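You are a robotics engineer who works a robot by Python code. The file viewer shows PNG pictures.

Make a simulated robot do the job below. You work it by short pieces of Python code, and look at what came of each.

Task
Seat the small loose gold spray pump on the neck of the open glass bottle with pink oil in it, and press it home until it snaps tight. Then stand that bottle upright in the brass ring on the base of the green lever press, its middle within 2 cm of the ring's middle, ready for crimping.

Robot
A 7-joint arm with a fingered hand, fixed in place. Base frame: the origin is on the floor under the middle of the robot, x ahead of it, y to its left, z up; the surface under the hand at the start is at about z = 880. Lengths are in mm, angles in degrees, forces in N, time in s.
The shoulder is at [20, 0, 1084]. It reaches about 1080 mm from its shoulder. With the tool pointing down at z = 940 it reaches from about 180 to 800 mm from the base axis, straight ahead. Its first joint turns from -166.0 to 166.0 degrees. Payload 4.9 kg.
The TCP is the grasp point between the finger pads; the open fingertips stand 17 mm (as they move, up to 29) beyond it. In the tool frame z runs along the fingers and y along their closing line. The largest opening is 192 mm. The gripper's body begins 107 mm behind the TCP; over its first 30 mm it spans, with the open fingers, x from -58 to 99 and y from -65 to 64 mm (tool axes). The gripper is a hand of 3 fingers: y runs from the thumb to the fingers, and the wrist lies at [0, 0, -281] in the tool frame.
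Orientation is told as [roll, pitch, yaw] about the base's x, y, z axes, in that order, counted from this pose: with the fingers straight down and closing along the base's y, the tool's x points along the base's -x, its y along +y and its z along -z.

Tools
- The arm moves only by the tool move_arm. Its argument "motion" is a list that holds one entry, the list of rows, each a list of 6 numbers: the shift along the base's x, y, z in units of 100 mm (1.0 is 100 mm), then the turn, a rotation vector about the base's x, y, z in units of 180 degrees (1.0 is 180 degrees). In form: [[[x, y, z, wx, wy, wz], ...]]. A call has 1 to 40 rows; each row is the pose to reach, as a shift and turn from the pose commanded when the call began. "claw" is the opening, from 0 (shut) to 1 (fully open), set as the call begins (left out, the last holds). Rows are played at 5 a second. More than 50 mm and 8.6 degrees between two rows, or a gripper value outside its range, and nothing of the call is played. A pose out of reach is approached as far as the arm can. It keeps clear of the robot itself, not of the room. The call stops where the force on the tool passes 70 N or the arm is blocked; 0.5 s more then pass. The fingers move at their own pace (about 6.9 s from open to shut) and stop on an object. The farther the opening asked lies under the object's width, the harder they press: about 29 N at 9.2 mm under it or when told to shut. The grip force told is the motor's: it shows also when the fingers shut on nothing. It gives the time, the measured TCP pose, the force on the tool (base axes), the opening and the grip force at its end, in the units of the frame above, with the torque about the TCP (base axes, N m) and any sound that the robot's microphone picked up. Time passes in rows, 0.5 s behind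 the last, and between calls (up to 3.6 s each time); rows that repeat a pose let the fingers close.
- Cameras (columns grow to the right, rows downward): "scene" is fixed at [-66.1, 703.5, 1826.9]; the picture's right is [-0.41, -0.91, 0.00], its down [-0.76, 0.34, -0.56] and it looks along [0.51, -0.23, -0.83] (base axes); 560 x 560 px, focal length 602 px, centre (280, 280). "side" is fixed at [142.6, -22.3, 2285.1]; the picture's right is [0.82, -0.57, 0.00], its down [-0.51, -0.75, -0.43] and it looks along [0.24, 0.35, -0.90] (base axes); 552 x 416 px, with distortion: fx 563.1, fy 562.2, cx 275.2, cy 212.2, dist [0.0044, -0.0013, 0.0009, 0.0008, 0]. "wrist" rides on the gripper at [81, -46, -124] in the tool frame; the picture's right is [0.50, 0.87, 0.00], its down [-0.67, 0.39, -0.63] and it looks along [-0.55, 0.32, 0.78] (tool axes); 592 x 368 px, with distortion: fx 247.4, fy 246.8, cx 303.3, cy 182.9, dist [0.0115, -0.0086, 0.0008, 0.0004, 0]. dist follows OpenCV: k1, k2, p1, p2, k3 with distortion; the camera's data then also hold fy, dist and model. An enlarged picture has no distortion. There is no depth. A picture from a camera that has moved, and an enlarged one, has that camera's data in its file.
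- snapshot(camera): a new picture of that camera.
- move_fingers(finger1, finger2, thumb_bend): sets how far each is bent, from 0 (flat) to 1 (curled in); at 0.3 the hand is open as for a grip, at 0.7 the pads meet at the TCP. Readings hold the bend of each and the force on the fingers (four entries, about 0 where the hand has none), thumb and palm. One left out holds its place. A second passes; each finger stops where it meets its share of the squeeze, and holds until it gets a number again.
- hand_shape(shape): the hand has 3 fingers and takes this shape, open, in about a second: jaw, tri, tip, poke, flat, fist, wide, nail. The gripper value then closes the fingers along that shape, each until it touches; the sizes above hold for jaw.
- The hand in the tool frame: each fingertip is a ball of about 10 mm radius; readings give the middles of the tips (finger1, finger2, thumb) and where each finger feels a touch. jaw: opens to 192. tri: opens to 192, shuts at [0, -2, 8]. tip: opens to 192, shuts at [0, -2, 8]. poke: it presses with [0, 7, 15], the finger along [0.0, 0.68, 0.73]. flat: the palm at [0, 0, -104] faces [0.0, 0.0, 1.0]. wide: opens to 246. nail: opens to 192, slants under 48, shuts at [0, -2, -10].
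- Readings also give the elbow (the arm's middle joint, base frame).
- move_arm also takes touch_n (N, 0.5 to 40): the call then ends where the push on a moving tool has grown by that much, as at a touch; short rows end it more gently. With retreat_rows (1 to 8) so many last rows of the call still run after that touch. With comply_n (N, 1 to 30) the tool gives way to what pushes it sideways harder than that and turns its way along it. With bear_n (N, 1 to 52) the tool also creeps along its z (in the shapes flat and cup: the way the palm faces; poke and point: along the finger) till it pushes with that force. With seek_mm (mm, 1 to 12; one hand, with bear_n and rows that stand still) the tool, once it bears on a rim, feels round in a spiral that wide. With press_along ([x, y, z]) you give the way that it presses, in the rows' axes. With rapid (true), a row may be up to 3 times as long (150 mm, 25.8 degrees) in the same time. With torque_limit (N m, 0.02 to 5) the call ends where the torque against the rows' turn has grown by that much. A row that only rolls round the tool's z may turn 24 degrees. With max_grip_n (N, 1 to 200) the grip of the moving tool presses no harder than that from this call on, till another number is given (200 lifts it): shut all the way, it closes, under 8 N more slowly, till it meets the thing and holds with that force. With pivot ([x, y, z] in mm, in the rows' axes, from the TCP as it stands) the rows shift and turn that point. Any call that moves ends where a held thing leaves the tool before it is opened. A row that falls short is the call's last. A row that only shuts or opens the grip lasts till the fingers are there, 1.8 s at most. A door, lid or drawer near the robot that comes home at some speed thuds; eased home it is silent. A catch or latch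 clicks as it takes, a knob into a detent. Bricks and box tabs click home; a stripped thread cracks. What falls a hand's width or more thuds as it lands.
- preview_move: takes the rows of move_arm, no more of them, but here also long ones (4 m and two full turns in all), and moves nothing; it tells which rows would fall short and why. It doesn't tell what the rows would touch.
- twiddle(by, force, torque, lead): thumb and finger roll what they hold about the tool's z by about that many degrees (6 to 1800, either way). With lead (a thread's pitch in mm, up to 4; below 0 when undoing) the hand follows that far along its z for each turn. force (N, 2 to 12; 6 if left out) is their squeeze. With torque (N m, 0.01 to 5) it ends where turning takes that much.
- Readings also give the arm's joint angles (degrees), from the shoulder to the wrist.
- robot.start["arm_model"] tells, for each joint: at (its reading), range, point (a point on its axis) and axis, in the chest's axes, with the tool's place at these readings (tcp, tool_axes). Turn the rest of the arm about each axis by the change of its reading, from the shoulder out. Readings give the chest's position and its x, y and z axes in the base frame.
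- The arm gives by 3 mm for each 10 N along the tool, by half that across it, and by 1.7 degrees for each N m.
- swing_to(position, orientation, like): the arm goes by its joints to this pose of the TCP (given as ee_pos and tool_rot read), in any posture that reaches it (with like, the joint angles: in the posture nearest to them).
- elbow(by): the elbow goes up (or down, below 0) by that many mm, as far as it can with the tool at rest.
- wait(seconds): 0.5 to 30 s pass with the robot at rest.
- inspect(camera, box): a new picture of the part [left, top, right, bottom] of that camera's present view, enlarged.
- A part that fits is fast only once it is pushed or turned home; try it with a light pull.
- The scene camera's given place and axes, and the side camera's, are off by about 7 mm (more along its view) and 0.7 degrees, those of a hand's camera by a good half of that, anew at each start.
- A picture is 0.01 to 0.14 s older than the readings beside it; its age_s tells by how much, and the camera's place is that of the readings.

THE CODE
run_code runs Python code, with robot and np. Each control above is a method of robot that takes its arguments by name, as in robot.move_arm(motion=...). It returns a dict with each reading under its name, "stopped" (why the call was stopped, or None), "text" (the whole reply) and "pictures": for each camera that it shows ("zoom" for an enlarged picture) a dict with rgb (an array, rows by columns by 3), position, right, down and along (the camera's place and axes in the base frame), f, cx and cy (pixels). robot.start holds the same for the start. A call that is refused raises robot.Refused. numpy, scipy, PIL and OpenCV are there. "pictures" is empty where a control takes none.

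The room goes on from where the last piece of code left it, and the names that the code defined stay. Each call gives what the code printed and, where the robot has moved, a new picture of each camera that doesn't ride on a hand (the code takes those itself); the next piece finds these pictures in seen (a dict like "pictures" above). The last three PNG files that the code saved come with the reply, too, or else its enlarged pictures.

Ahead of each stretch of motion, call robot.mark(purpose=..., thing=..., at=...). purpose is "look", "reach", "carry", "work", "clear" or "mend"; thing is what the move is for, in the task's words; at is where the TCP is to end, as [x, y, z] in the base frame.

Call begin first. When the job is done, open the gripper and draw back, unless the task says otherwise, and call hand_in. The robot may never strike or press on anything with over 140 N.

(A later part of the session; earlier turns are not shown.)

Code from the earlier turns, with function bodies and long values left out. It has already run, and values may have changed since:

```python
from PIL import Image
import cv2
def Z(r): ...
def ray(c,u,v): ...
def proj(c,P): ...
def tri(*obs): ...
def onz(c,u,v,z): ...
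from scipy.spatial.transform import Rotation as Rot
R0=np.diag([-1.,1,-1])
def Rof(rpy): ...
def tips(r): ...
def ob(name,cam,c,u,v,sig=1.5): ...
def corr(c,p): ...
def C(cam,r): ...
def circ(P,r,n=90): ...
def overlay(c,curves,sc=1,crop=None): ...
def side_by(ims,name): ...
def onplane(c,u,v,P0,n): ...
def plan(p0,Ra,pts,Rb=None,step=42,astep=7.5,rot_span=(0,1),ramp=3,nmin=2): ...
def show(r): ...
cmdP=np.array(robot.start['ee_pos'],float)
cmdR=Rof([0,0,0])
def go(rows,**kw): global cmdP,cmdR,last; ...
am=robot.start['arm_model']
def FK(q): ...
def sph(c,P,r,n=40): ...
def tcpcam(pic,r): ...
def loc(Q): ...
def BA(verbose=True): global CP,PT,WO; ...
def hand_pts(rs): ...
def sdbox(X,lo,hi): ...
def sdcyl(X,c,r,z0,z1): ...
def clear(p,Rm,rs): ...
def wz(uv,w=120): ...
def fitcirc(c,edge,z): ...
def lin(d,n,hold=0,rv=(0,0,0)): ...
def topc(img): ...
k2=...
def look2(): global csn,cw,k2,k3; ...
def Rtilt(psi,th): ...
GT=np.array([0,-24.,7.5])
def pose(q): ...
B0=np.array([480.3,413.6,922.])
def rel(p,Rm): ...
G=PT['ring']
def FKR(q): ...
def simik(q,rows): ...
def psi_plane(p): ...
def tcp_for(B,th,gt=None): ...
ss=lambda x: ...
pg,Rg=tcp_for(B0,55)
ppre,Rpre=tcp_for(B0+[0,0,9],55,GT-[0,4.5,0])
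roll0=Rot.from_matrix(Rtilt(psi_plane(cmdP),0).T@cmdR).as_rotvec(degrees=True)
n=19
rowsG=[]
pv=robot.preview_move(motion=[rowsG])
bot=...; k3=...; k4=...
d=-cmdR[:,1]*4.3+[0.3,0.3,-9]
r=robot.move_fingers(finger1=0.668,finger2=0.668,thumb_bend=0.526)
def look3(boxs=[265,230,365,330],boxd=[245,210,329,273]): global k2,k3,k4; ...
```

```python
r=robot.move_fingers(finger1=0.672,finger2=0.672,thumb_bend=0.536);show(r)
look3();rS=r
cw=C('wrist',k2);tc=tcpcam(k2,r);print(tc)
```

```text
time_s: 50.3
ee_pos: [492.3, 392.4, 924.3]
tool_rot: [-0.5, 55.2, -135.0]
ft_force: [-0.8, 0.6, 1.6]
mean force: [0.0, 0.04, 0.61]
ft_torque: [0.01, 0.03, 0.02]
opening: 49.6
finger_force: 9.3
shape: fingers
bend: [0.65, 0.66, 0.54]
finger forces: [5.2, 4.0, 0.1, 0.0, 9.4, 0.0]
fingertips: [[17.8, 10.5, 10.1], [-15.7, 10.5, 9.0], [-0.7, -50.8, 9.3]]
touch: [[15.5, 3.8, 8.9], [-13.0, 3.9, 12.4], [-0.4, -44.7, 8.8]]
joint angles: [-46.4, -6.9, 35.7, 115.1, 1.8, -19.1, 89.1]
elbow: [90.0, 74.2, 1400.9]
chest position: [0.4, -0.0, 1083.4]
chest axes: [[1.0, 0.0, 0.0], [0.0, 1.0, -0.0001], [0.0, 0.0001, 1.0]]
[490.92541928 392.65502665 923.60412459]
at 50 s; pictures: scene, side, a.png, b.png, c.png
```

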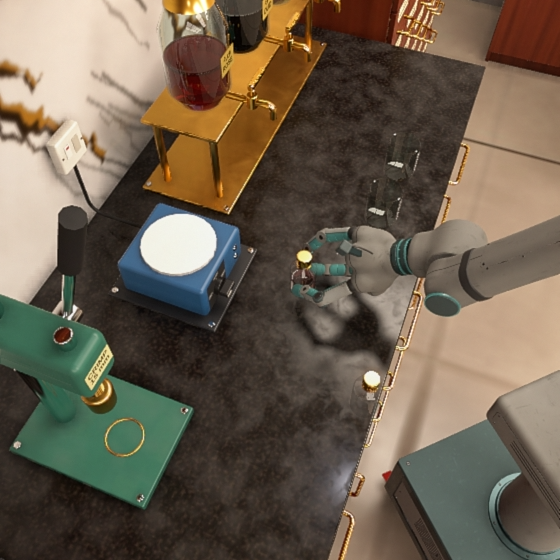

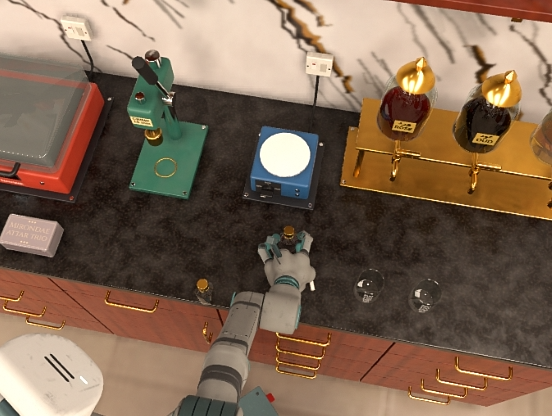

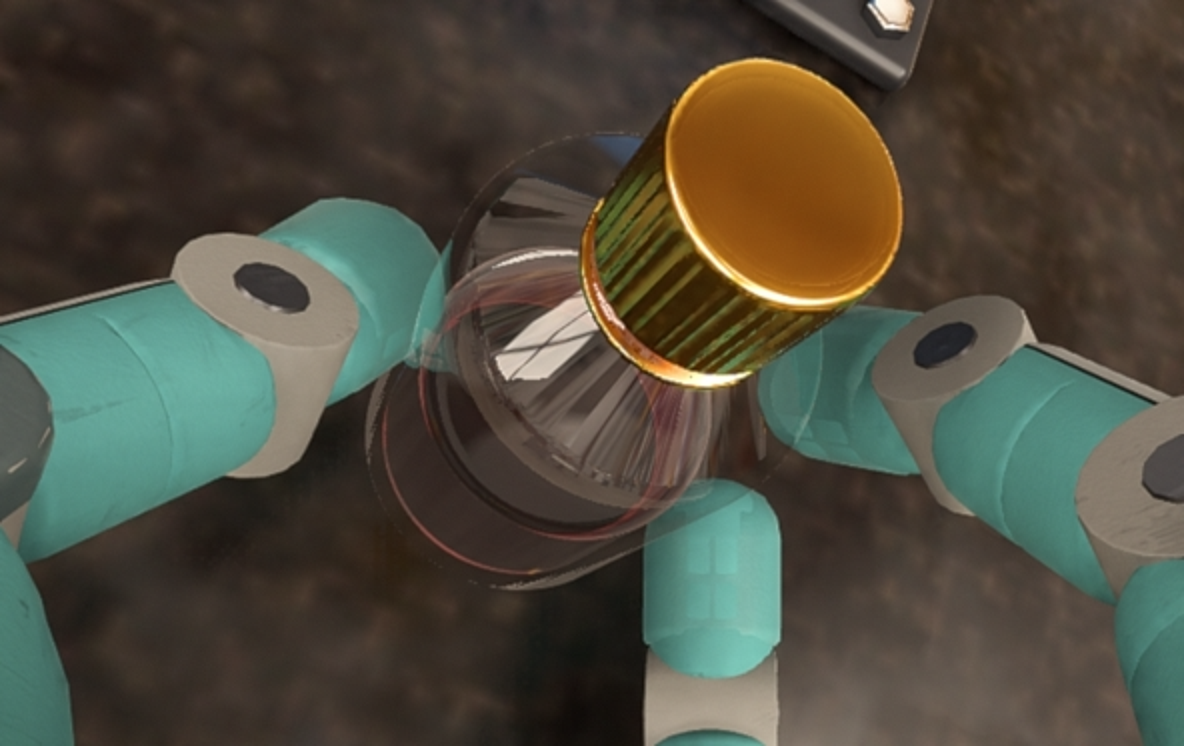

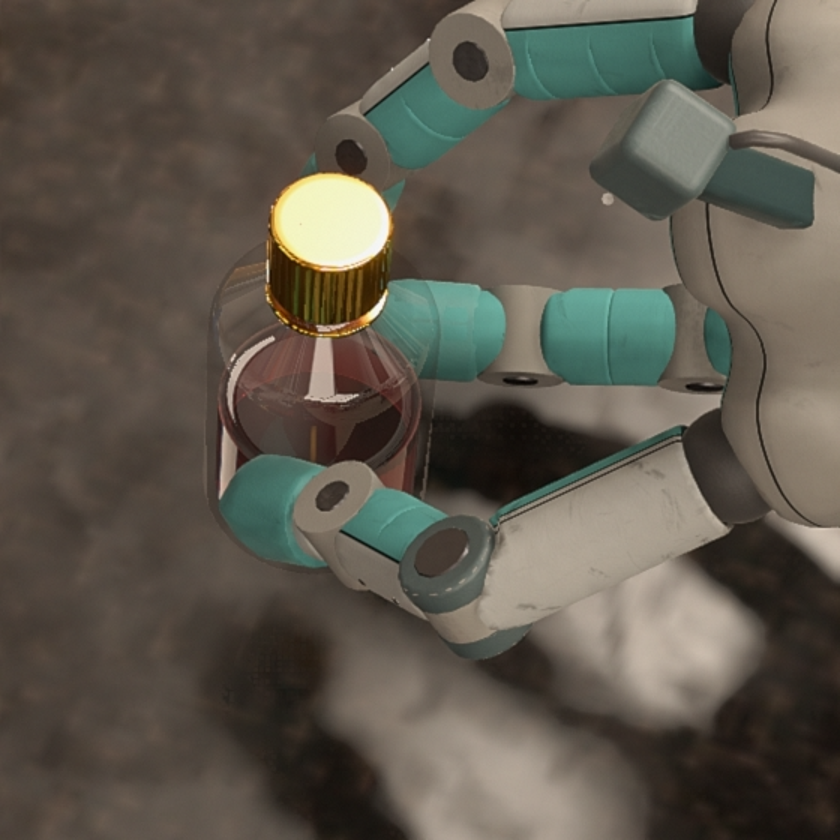

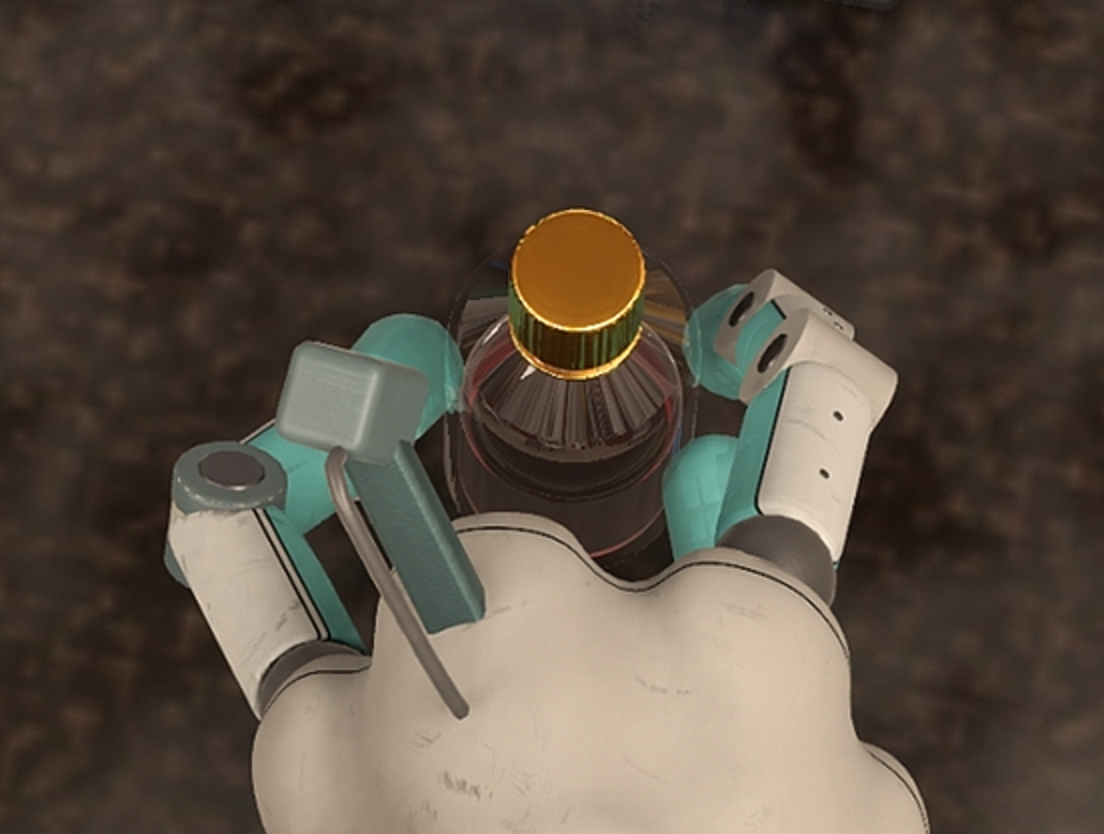

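```python
top=tri((cw,784/2,184/2),(C('scene',k3),331/1.5,220/1.5),(C('side',k4),578/2,270/2));print(top)
kS=k2
Bh=np.array([top[0][0],top[0][1],921.]);GT2=Rof(rS['tool_rot']).T@(Bh-(tc+np.array(rS['ee_pos']))/2);print('bottle point in tool',GT2)
def shift(a,b):
    A=cv2.cvtColor(Z(a)['rgb'],cv2.COLOR_RGB2GRAY);B=cv2.cvtColor(Z(b)['rgb'],cv2.COLOR_RGB2GRAY)
    m=cv2.matchTemplate(B,A[24:200,285:455],cv2.TM_CCOEFF_NORMED);_,mx,_,l=cv2.minMaxLoc(m);return (l[0]-285,l[1]-24),round(mx,2)
robot.mark(purpose='carry',thing='glass bottle with pink oil',at=tcp_for([G[0],G[1],936],55,GT2)[0].round(0).tolist())
rows=plan(cmdP,cmdR,[cmdP+[0,0,31]],step=7,ramp=3)
r=go(rows)
look3([265,215,365,315],[245,200,329,263]);print(shift(kS,k2))
```

```text
(array([483.8, 412.1, 979.6]), [1.0, 0.8, 0.3])
bottle point in tool [  2.32163831 -19.28923186   8.68163973]
time_s: 52.0
ee_pos: [491.9, 391.8, 955.2]
tool_rot: [-0.4, 55.1, -134.9]
ft_force: [0.5, 0.4, -1.1]
ft_torque: [-0.03, -0.02, -0.02]
opening: 49.6
finger_force: 8.9
shape: fingers
bend: [0.65, 0.66, 0.54]
finger forces: [5.3, 3.7, 0.0, 0.0, 8.8, 0.1]
fingertips: [[16.2, 11.2, 10.2], [-15.6, 10.5, 11.0], [-0.7, -50.8, 9.3]]
touch: [[15.8, 3.1, 9.2], [-12.6, 4.1, 12.1], [-0.1, -43.6, 8.8]]
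joint angles: [-46.3, -10.0, 33.5, 116.1, 2.4, -14.7, 88.4]
elbow: [76.7, 57.5, 1413.1]
joints allow a turn about the tool's z of: [80.0, -260.0]
chest position: [0.5, -0.0, 1083.4]
chest axes: [[1.0, 0.0, -0.0001], [0.0, 1.0, -0.0001], [0.0001, 0.0001, 1.0]]
stopped: None cmd [493.6 392.6 957.3]
((0, 6), 0.74)
at 52 s; pictures: scene, side, a.png, b.png, c.png
```

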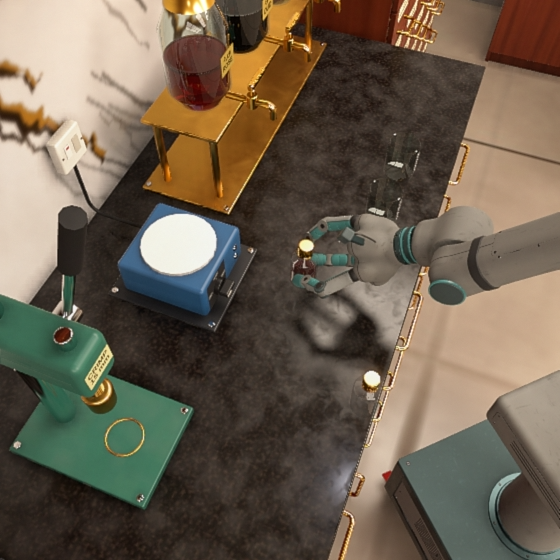

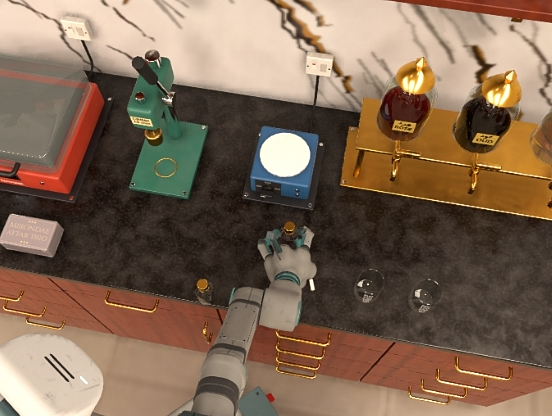

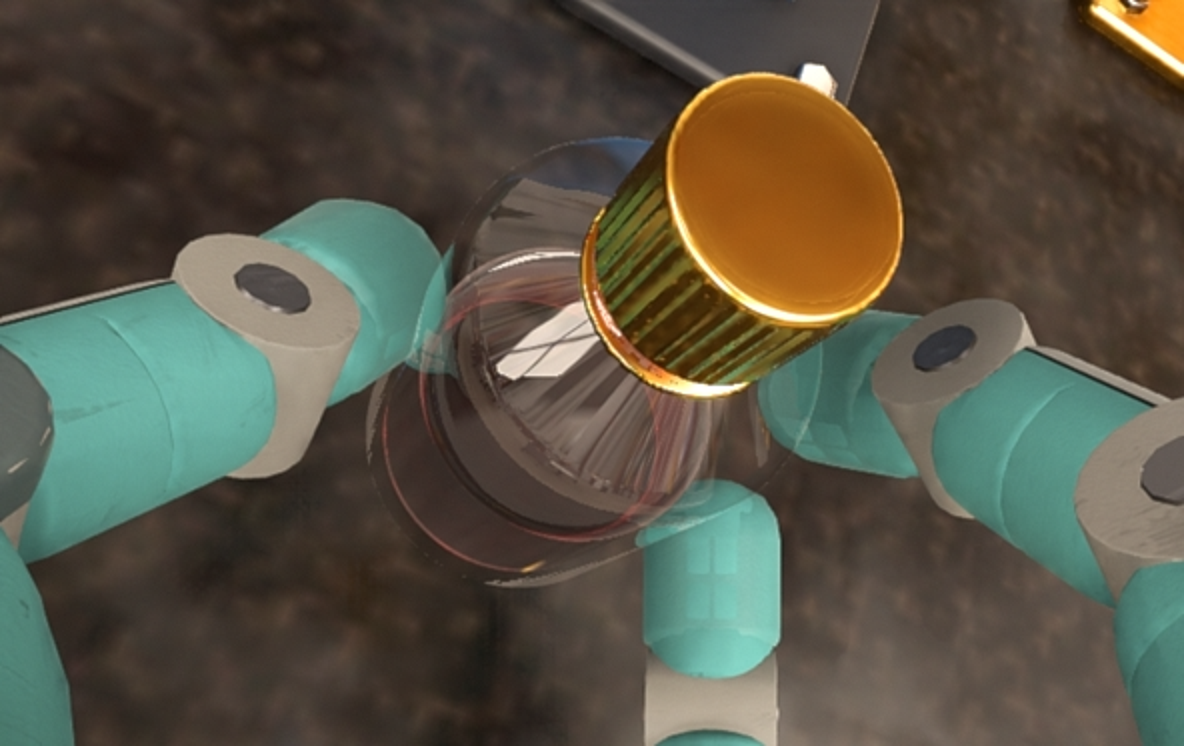

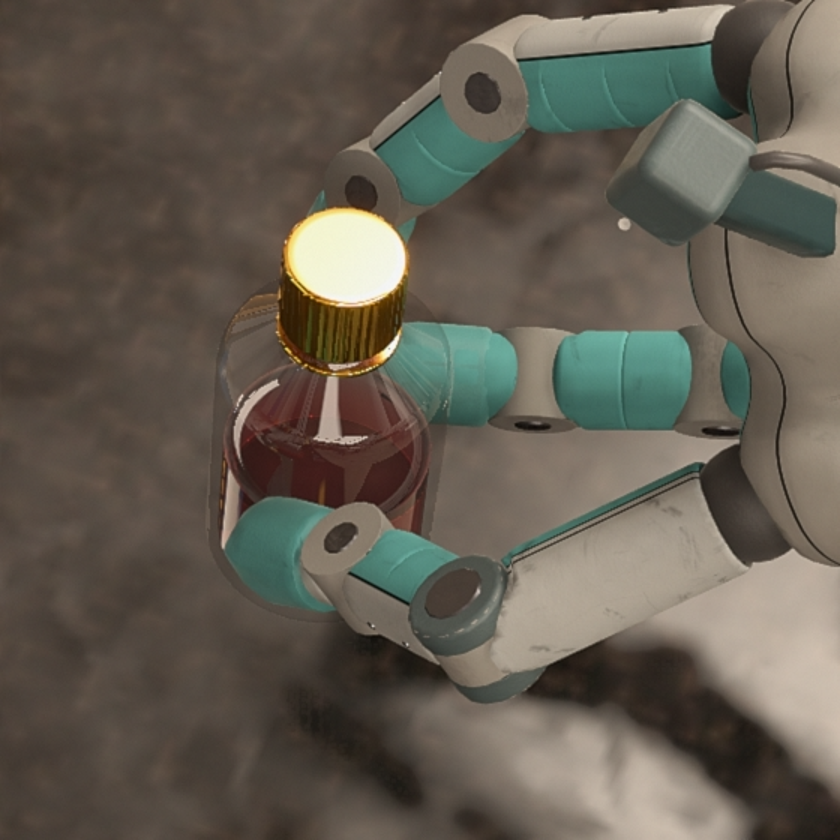

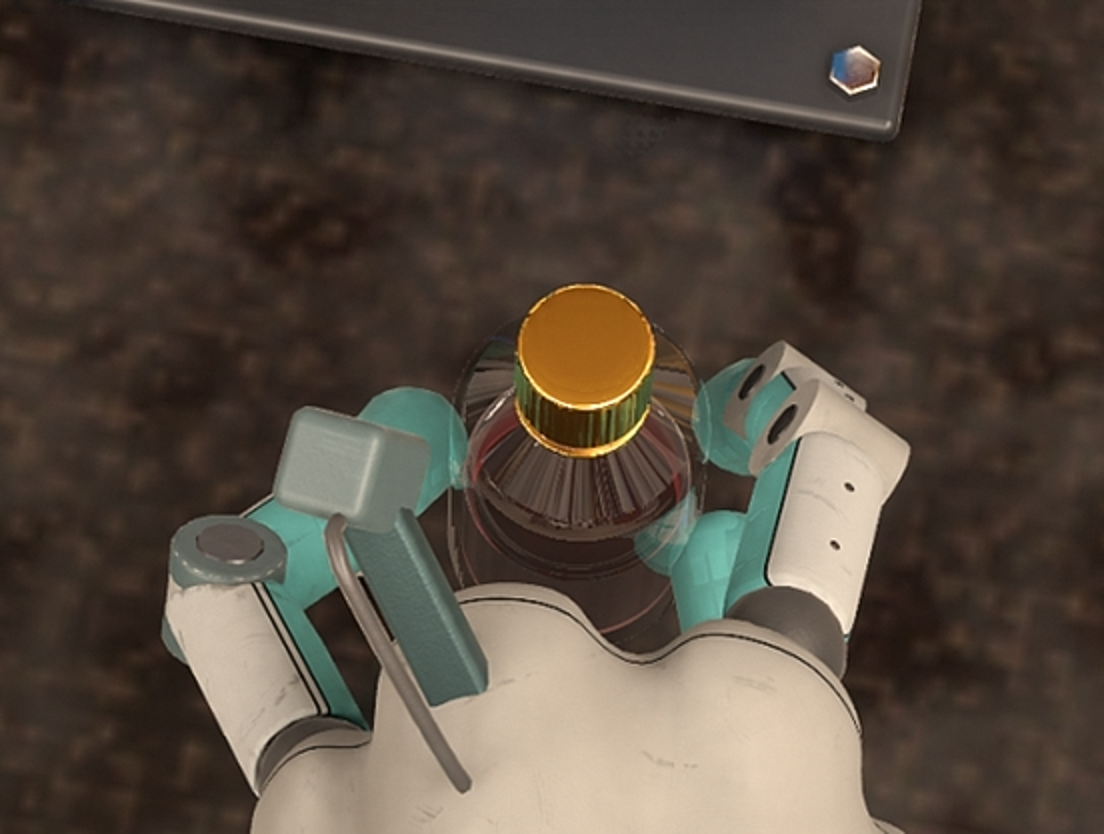

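```python
kL=k2
cmdP=np.array([491.9,392.1,955.2])
B1=cmdP+cmdR@GT2;print(B1)
pr,Rr=tcp_for([G[0],G[1],952.],55,GT2);f=Rr[:,2].copy();f[2]=0;f/=np.linalg.norm(f);print(pr,f)
Bend=np.array([G[0],G[1],952.])-f*62
bp=np.array(plan(B1,np.eye(3),[[385,500,968],Bend-f*110+[0,0,14],Bend],step=22,ramp=5))[:,:3]*100+B1
rowsC=[];worst={}
for b in bp:
    p,Rm=tcp_for(b,55,GT2);rowsC.append(rel(p,Rm))
    for k,v in clear(p,Rm,[20,20,52]).items():
        if k!='bottle': worst[k]=min(v,worst.get(k,99))
print(len(rowsC),worst);print(simik(r['joint angles'],rowsC)[::5])
pv=robot.preview_move(motion=[rowsC]);print(pv['text'])
r=robot.wait(seconds=1.0);k2=robot.inspect(camera='wrist',box=[150,70,410,232]);sh=shift(kL,k2);print(sh,r['finger forces'])
if max(map(abs,sh[0]))<=1 and 'every row' in pv['text'] and min(worst.values())>15:
    r=go(rowsC)
    look3([70,330,230,490],[110,120,230,210]);print(shift(kL,k2))
    wf=robot.snapshot(camera='wrist');c=C('wrist',wf);print(tcpcam(wf,r))
    Image.fromarray(overlay(c,[circ(G,30,40)],2)).save('a.png')
```

```text
[484.00696906 411.620822   952.12219079]
[346.3716981  780.95512097 955.07780921] [0.30945569 0.95091386 0.        ]
23 {'table': 38.8, 'bottle2': 16.4, 'pbase': 22.8, 'die': 54.6, 'head': 71.8}
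[[-47. -10.  34. 116.   0. -15.  90.]
 [-54. -11.  33. 117.   0. -13.  90.]
 [-63.  -9.  32. 114.   0. -12.  90.]
 [-70.  -0.  31. 104.  -0. -10.  90.]
 [-72.  14.  29.  88.  -0.  -6.  90.]]
every row is in reach
fingertips at the last pose, as now bent (base frame): [[344.0, 735.0, 963.0], [338.0, 718.0, 938.0], [282.0, 745.0, 951.0]]
((0, 0), 0.99) [5.5, 3.7, 0.1, 0.0, 8.8, 0.0]
time_s: 57.9
ee_pos: [328.8, 721.2, 955.2]
tool_rot: [-0.5, 55.3, -108.4]
ft_force: [0.3, -1.3, -2.0]
ft_torque: [-0.01, -0.03, -0.02]
opening: 49.5
finger_force: 9.3
shape: fingers
bend: [0.65, 0.66, 0.54]
finger forces: [5.4, 3.7, 0.1, 0.0, 8.8, 0.0]
fingertips: [[16.2, 11.2, 10.2], [-15.6, 10.5, 11.0], [-0.7, -50.8, 9.3]]
touch: [[15.7, 2.8, 10.2], [-12.4, 3.9, 12.3], [0.3, -44.0, 8.4]]
joint angles: [-71.8, 15.3, 29.6, 85.7, -1.9, -5.9, 92.0]
elbow: [86.3, 189.4, 1358.3]
joints allow a turn about the tool's z of: [160.0, -360.0]
chest position: [0.4, -0.0, 1083.4]
chest axes: [[1.0, 0.0, 0.0], [0.0, 1.0, -0.0001], [0.0, 0.0001, 1.0]]
stopped: None cmd [327.2 722.  955.1]
((1, 1), 0.45)
[326.99200998 723.24250479 954.2021759 ]
at 58 s; pictures: scene, side, b.png, c.png, a.png
```

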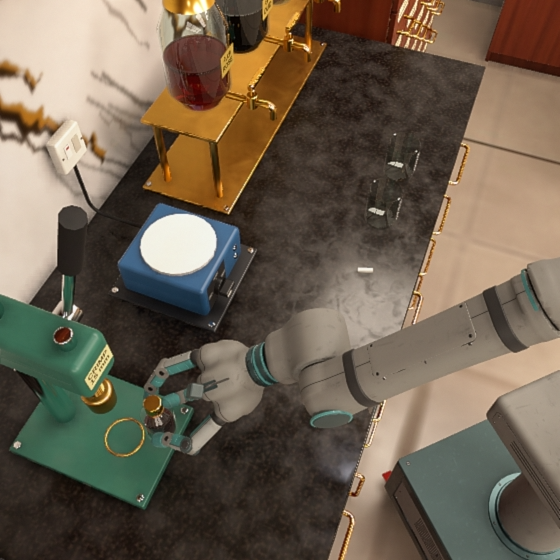

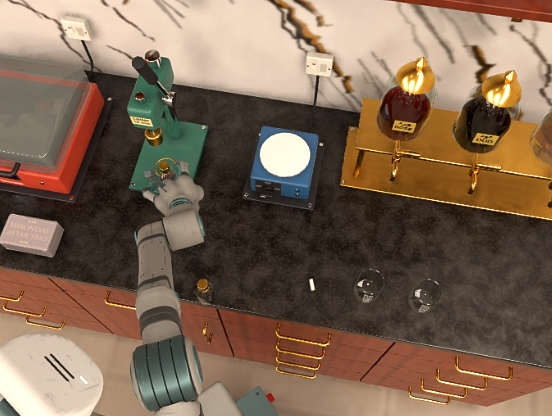

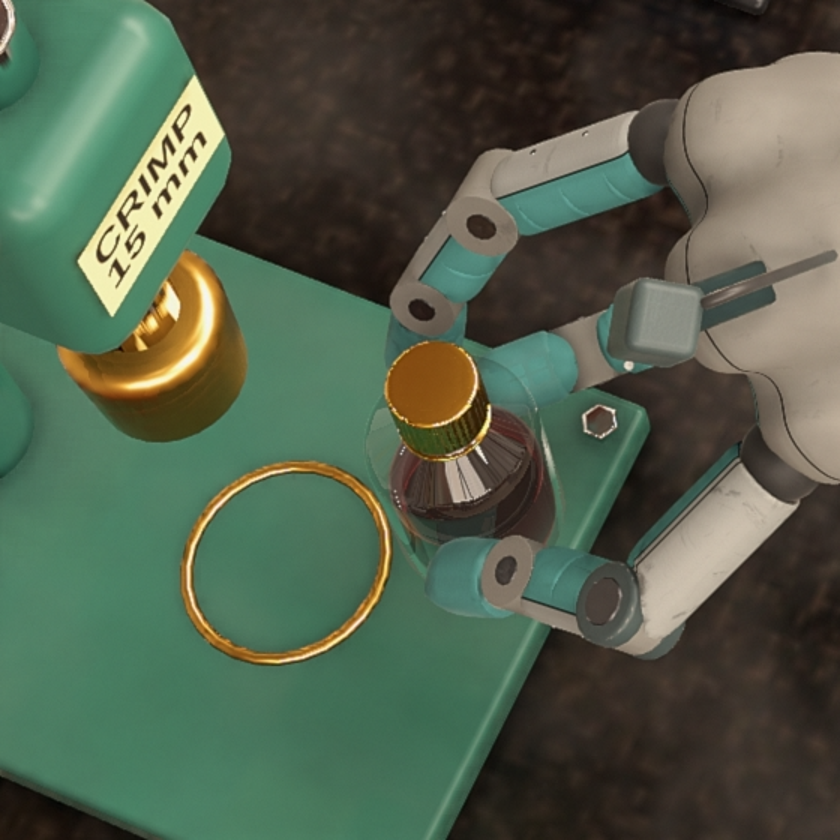

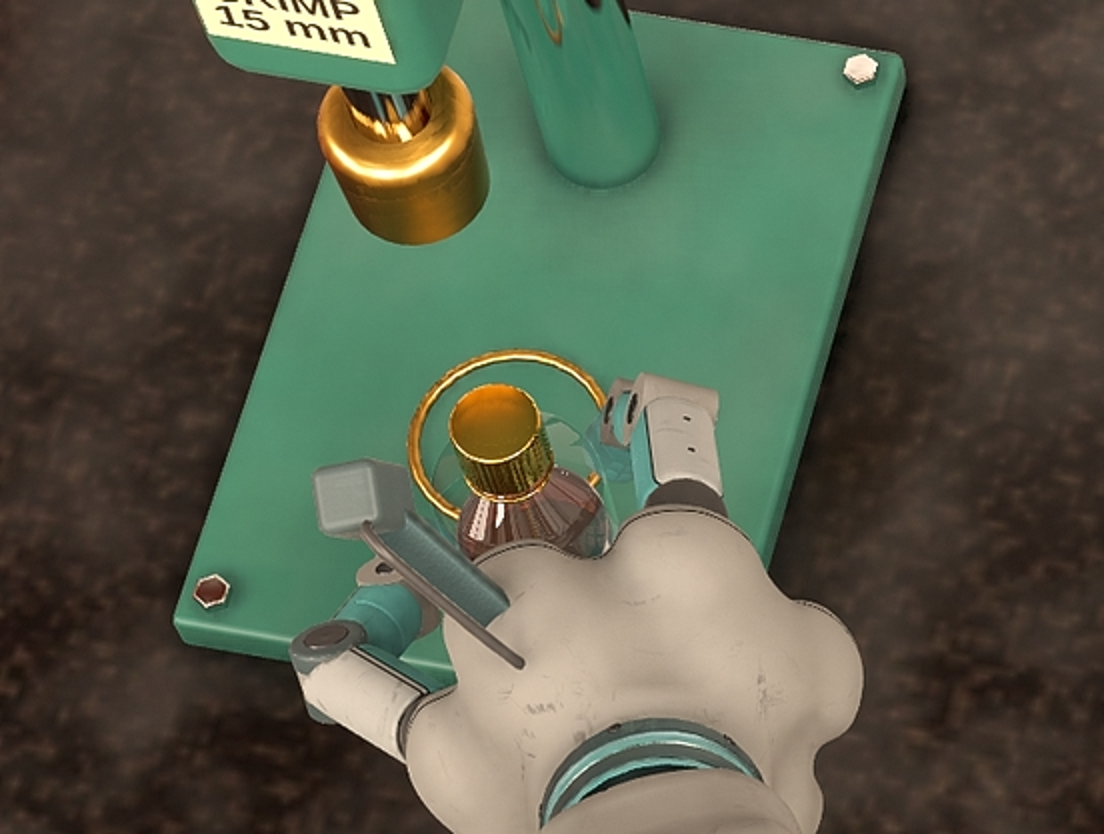

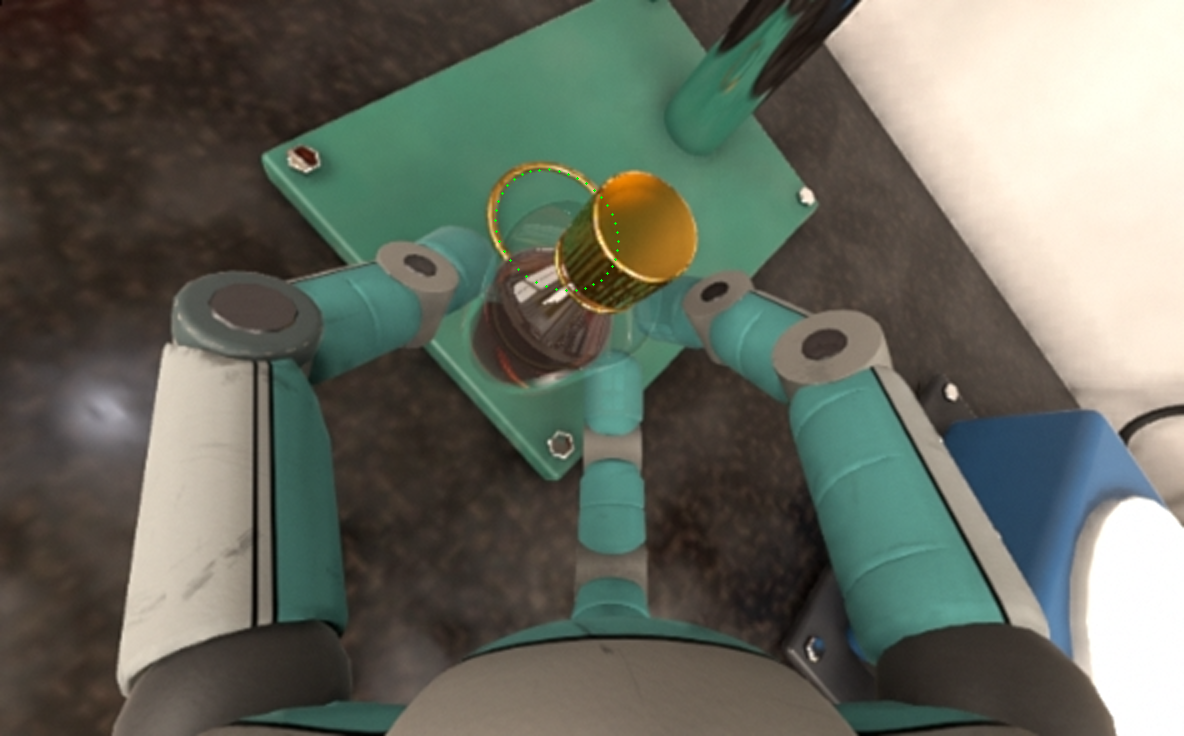

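```python
rP=r
v1=robot.inspect(camera='wrist',box=[130,60,430,246]);Image.fromarray(Z(v1)['rgb']).resize((1776,1119),Image.BICUBIC).save('a.png')
```

```text
at 58 s; pictures: a.png
```

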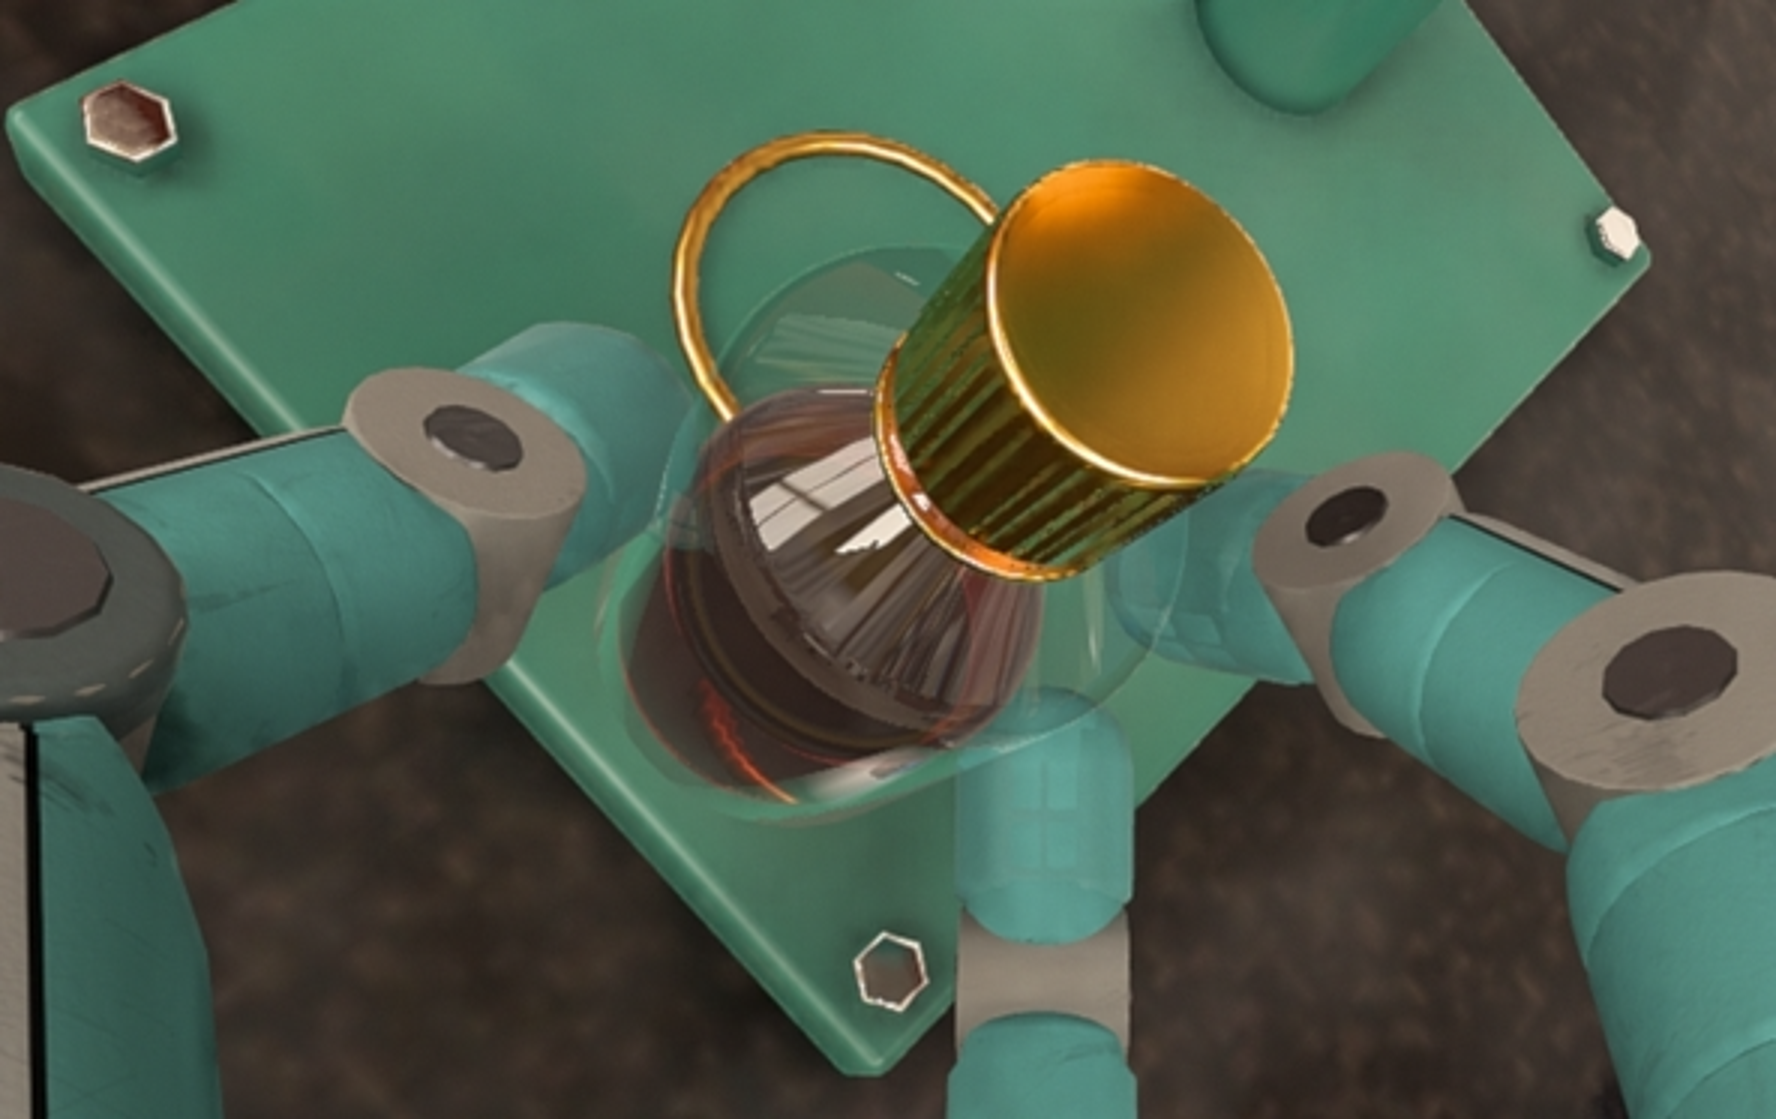

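```python
ob('bFL','wrist',Z(v1),130/3,121/3,1);ob('bFR','wrist',Z(v1),891/3,971/3,1)
ob('bFR','scene',Z(k3),599.5/1.5,421/1.5,1);ob('bFL','side',Z(k4),211/2,591/2,1)
ob('bBR','wrist',Z(v1),1618/3,233/3,1);ob('bBR','side',Z(k4),860/2,68/2,1)
ob('ring','scene',Z(k3),287/1.5,562/1.5,1)
ob('top','wrist',Z(v1),1140/3,325/3,1.5);ob('top','scene',Z(k3),432/1.5,386/1.5,1);ob('top','side',Z(k4),495/2,424/2,1)
BA(False);G=PT['ring'];cw=C('wrist',v1);wo=WO[tuple(np.round(Z(v1)['position'],1))];cw['position']=cw['position']+wo
print('ring',G.round(1),'top',PT['top'].round(1),'bolts',PT['bFL'].round(1),PT['bFR'].round(1),'wo',wo.round(1))
edge=np.array([(728,412),(697,350),(684,285),(703,212),(760,160),(835,142),(910,160),(985,210)])/3
print(fitcirc(cw,edge,G[2]))
tp=PT['top'];cu=[circ(G,30,50)]+bot(tp,tp[2]-101.5)
Image.fromarray(overlay(cw,cu,3)[100:900,500:1400]).save('a.png')
Image.fromarray(overlay(C('scene',k3),cu,2)[400:950,200:850]).save('b.png')
print(tcpcam(v1,rP)+wo)
```

```text
ring [330.  795.4 894. ] top [ 312.9  734.3 1009.6] bolts [228.7 798.6 898.3] [332.7 694.2 899.2] wo [ 1.2 -1.1  0.2]
(array([329.89, 795.66,  29.98]), np.float64(0.26))
[328.23154538 722.18734012 954.42818053]
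at 58 s; pictures: a.png, b.png
```

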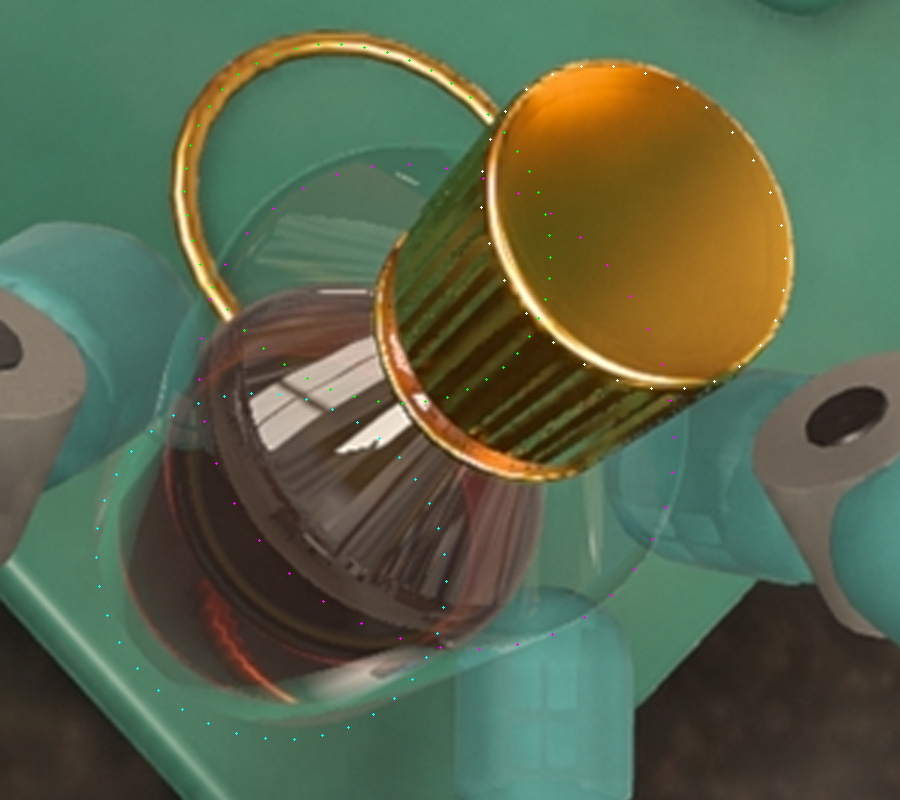

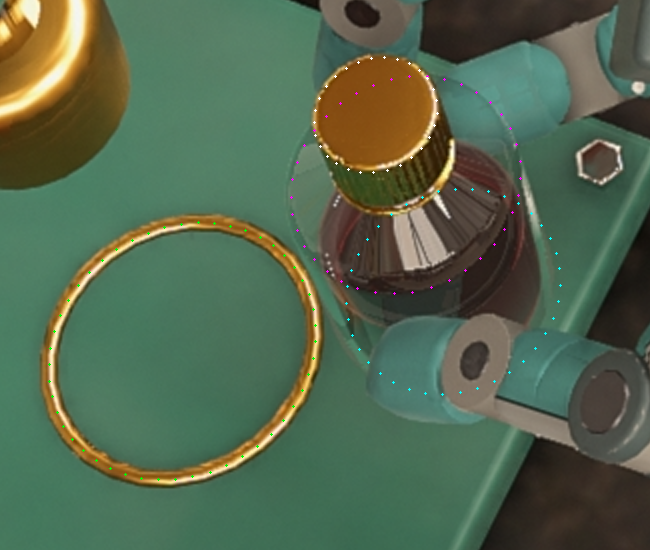

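```python
robot.mark(purpose='carry',thing='glass bottle with pink oil',at=(cmdP+[16.7,59.3,-14.5]).round(0).tolist())
d=np.array([16.7,59.3,0])
rows=plan(cmdP,cmdR,[cmdP+d+[0,0,0],cmdP+d+[0,0,-7]],step=11,ramp=3)
print([min(v for k,v in clear(*pose(q),[20,20,52]).items()) for q in rows])
r=go(rows)
k3=robot.inspect(camera='scene',box=[70,370,190,490]);v2=robot.inspect(camera='wrist',box=[190,70,390,194])
Image.fromarray(Z(v2)['rgb']).resize((1184,746),Image.BICUBIC).save('a.png')
Image.fromarray(overlay(C('scene',k3),bot(G,901.5),2)).save('b.png')
```

```text
[22.8, 22.8, 22.6, 22.2, 21.5, 20.2, 18.3, 15.8]
time_s: 59.9
ee_pos: [344.6, 781.5, 947.5]
tool_rot: [-0.3, 55.4, -108.5]
ft_force: [1.2, -0.7, -1.1]
ft_torque: [-0.04, -0.04, 0.0]
opening: 49.5
finger_force: 9.1
shape: fingers
bend: [0.65, 0.66, 0.54]
finger forces: [5.4, 3.6, 0.0, 0.0, 8.8, 0.0]
fingertips: [[16.2, 11.2, 10.2], [-15.6, 10.5, 11.0], [-0.7, -50.8, 9.3]]
touch: [[16.4, 2.4, 7.9], [-13.4, 4.1, 11.8], [-0.2, -44.4, 9.5]]
joint angles: [-72.1, 29.2, 20.2, 77.5, 0.2, -2.3, 90.1]
elbow: [97.4, 242.0, 1327.3]
joints allow a turn about the tool's z of: [120.0, -260.0]
chest position: [0.4, 0.1, 1083.4]
chest axes: [[1.0, 0.0, 0.0], [0.0, 1.0, -0.0001], [0.0, 0.0001, 1.0]]
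stopped: None cmd [343.9 781.3 948.1]
at 60 s; pictures: scene, side, a.png, b.png
```

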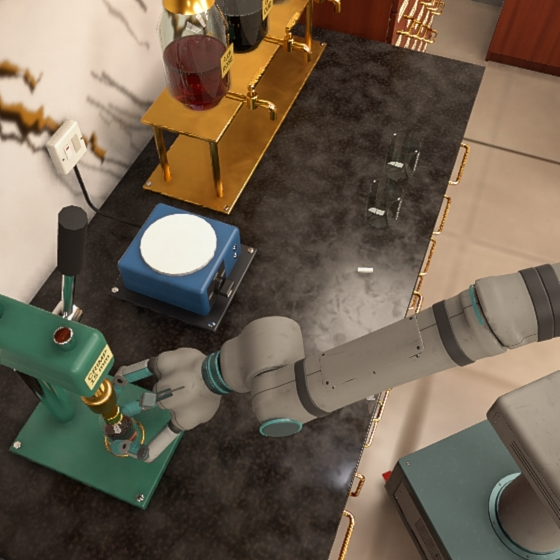

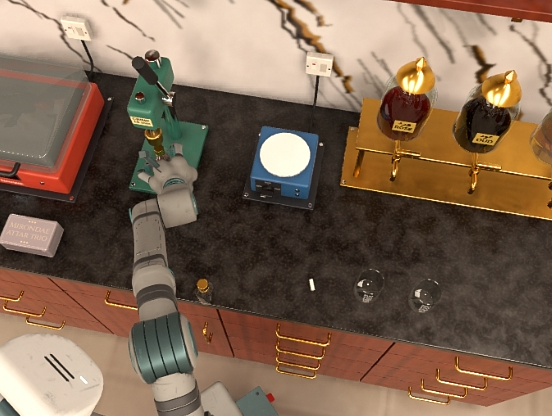

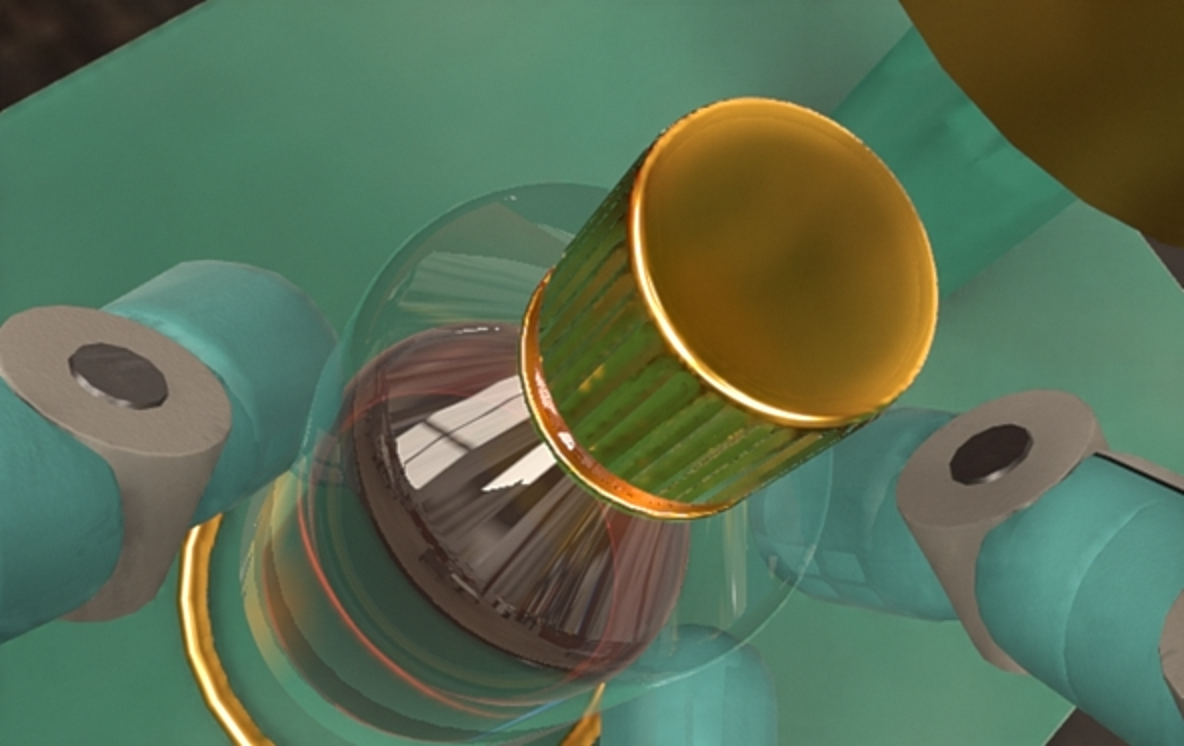

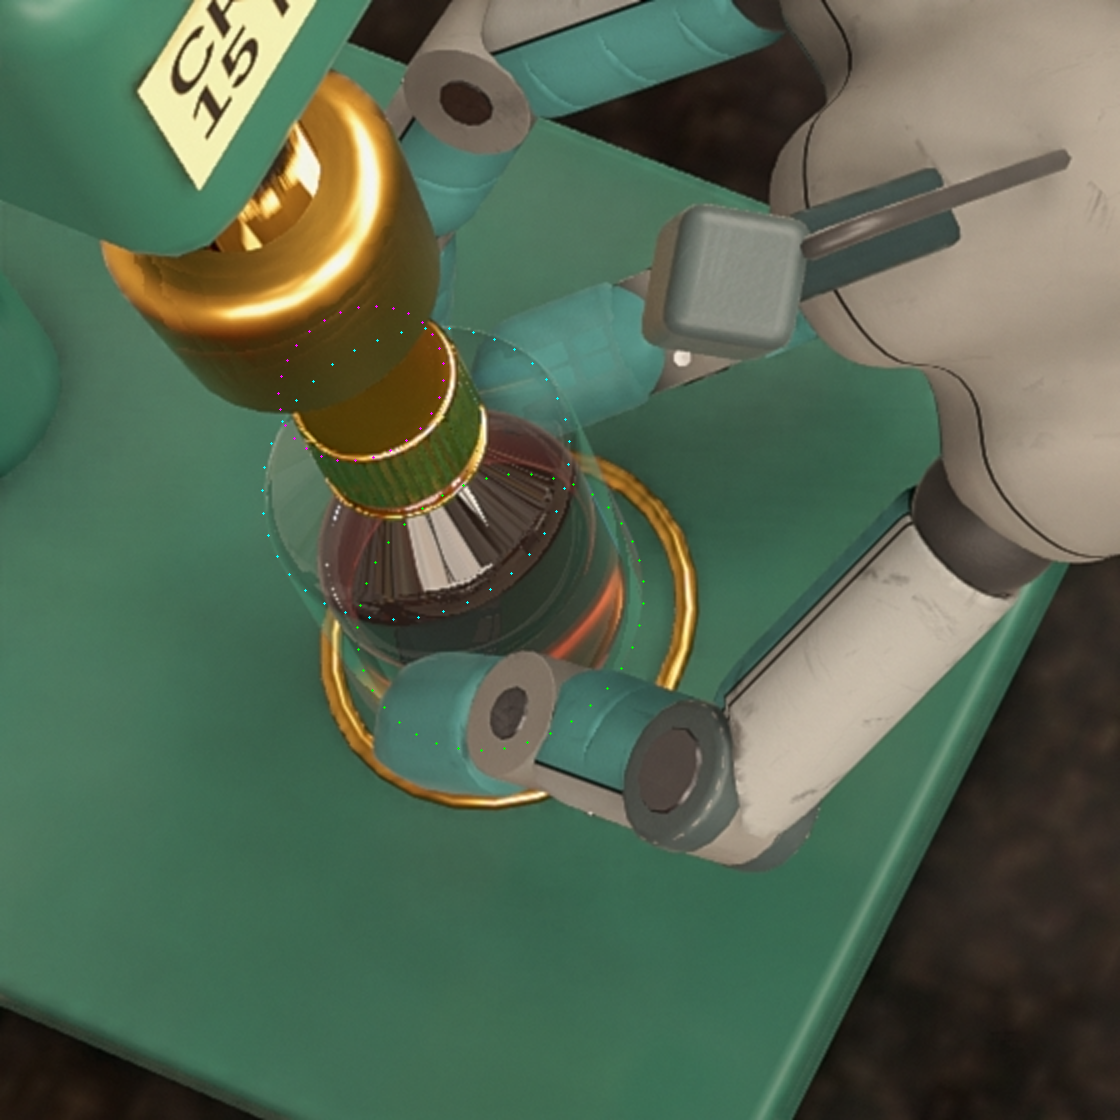

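```python
r=go(lin([0,0,-12],8),touch_n=2.5)
k3=robot.inspect(camera='scene',box=[70,370,190,490]);v3=robot.inspect(camera='wrist',box=[170,75,400,218])
Image.fromarray(Z(v3)['rgb']).resize((1184,746),Image.BICUBIC).save('a.png')
Image.fromarray(overlay(C('scene',k3),bot(G,894),2)).save('b.png')
```

```text
time_s: 62.0
ee_pos: [345.2, 780.9, 941.9]
tool_rot: [-0.4, 55.3, -108.6]
ft_force: [-0.6, 0.1, 0.7]
ft_torque: [-0.03, -0.02, -0.01]
opening: 49.5
finger_force: 9.4
shape: fingers
bend: [0.65, 0.66, 0.54]
finger forces: [5.1, 4.2, 0.0, 0.1, 9.2, 0.1]
fingertips: [[17.5, 11.4, 10.1], [-15.6, 10.5, 11.0], [-0.7, -50.8, 9.3]]
touch: [[16.4, 3.8, 9.1], [-13.0, 3.5, 12.0], [-0.3, -44.2, 9.7]]
joint angles: [-72.1, 29.7, 20.4, 77.2, 1.0, -2.7, 89.3]
elbow: [98.6, 241.0, 1325.7]
joints allow a turn about the tool's z of: [120.0, -260.0]
chest position: [0.4, -0.0, 1083.4]
chest axes: [[1.0, 0.0, 0.0], [0.0, 1.0, -0.0001], [0.0, 0.0001, 1.0]]
stopped in row 8: the force on the tool changed by as much as was asked; the commanded pose now lies on the row's line, as far along as the tool got
stopped: stopped in row 8: the force on the tool changed by as much as was asked; the commanded pose now lies on the row's line, as far along as the tool got cmd [345.2 780.9 941.9]
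at 62 s; pictures: scene, side, a.png, b.png
```

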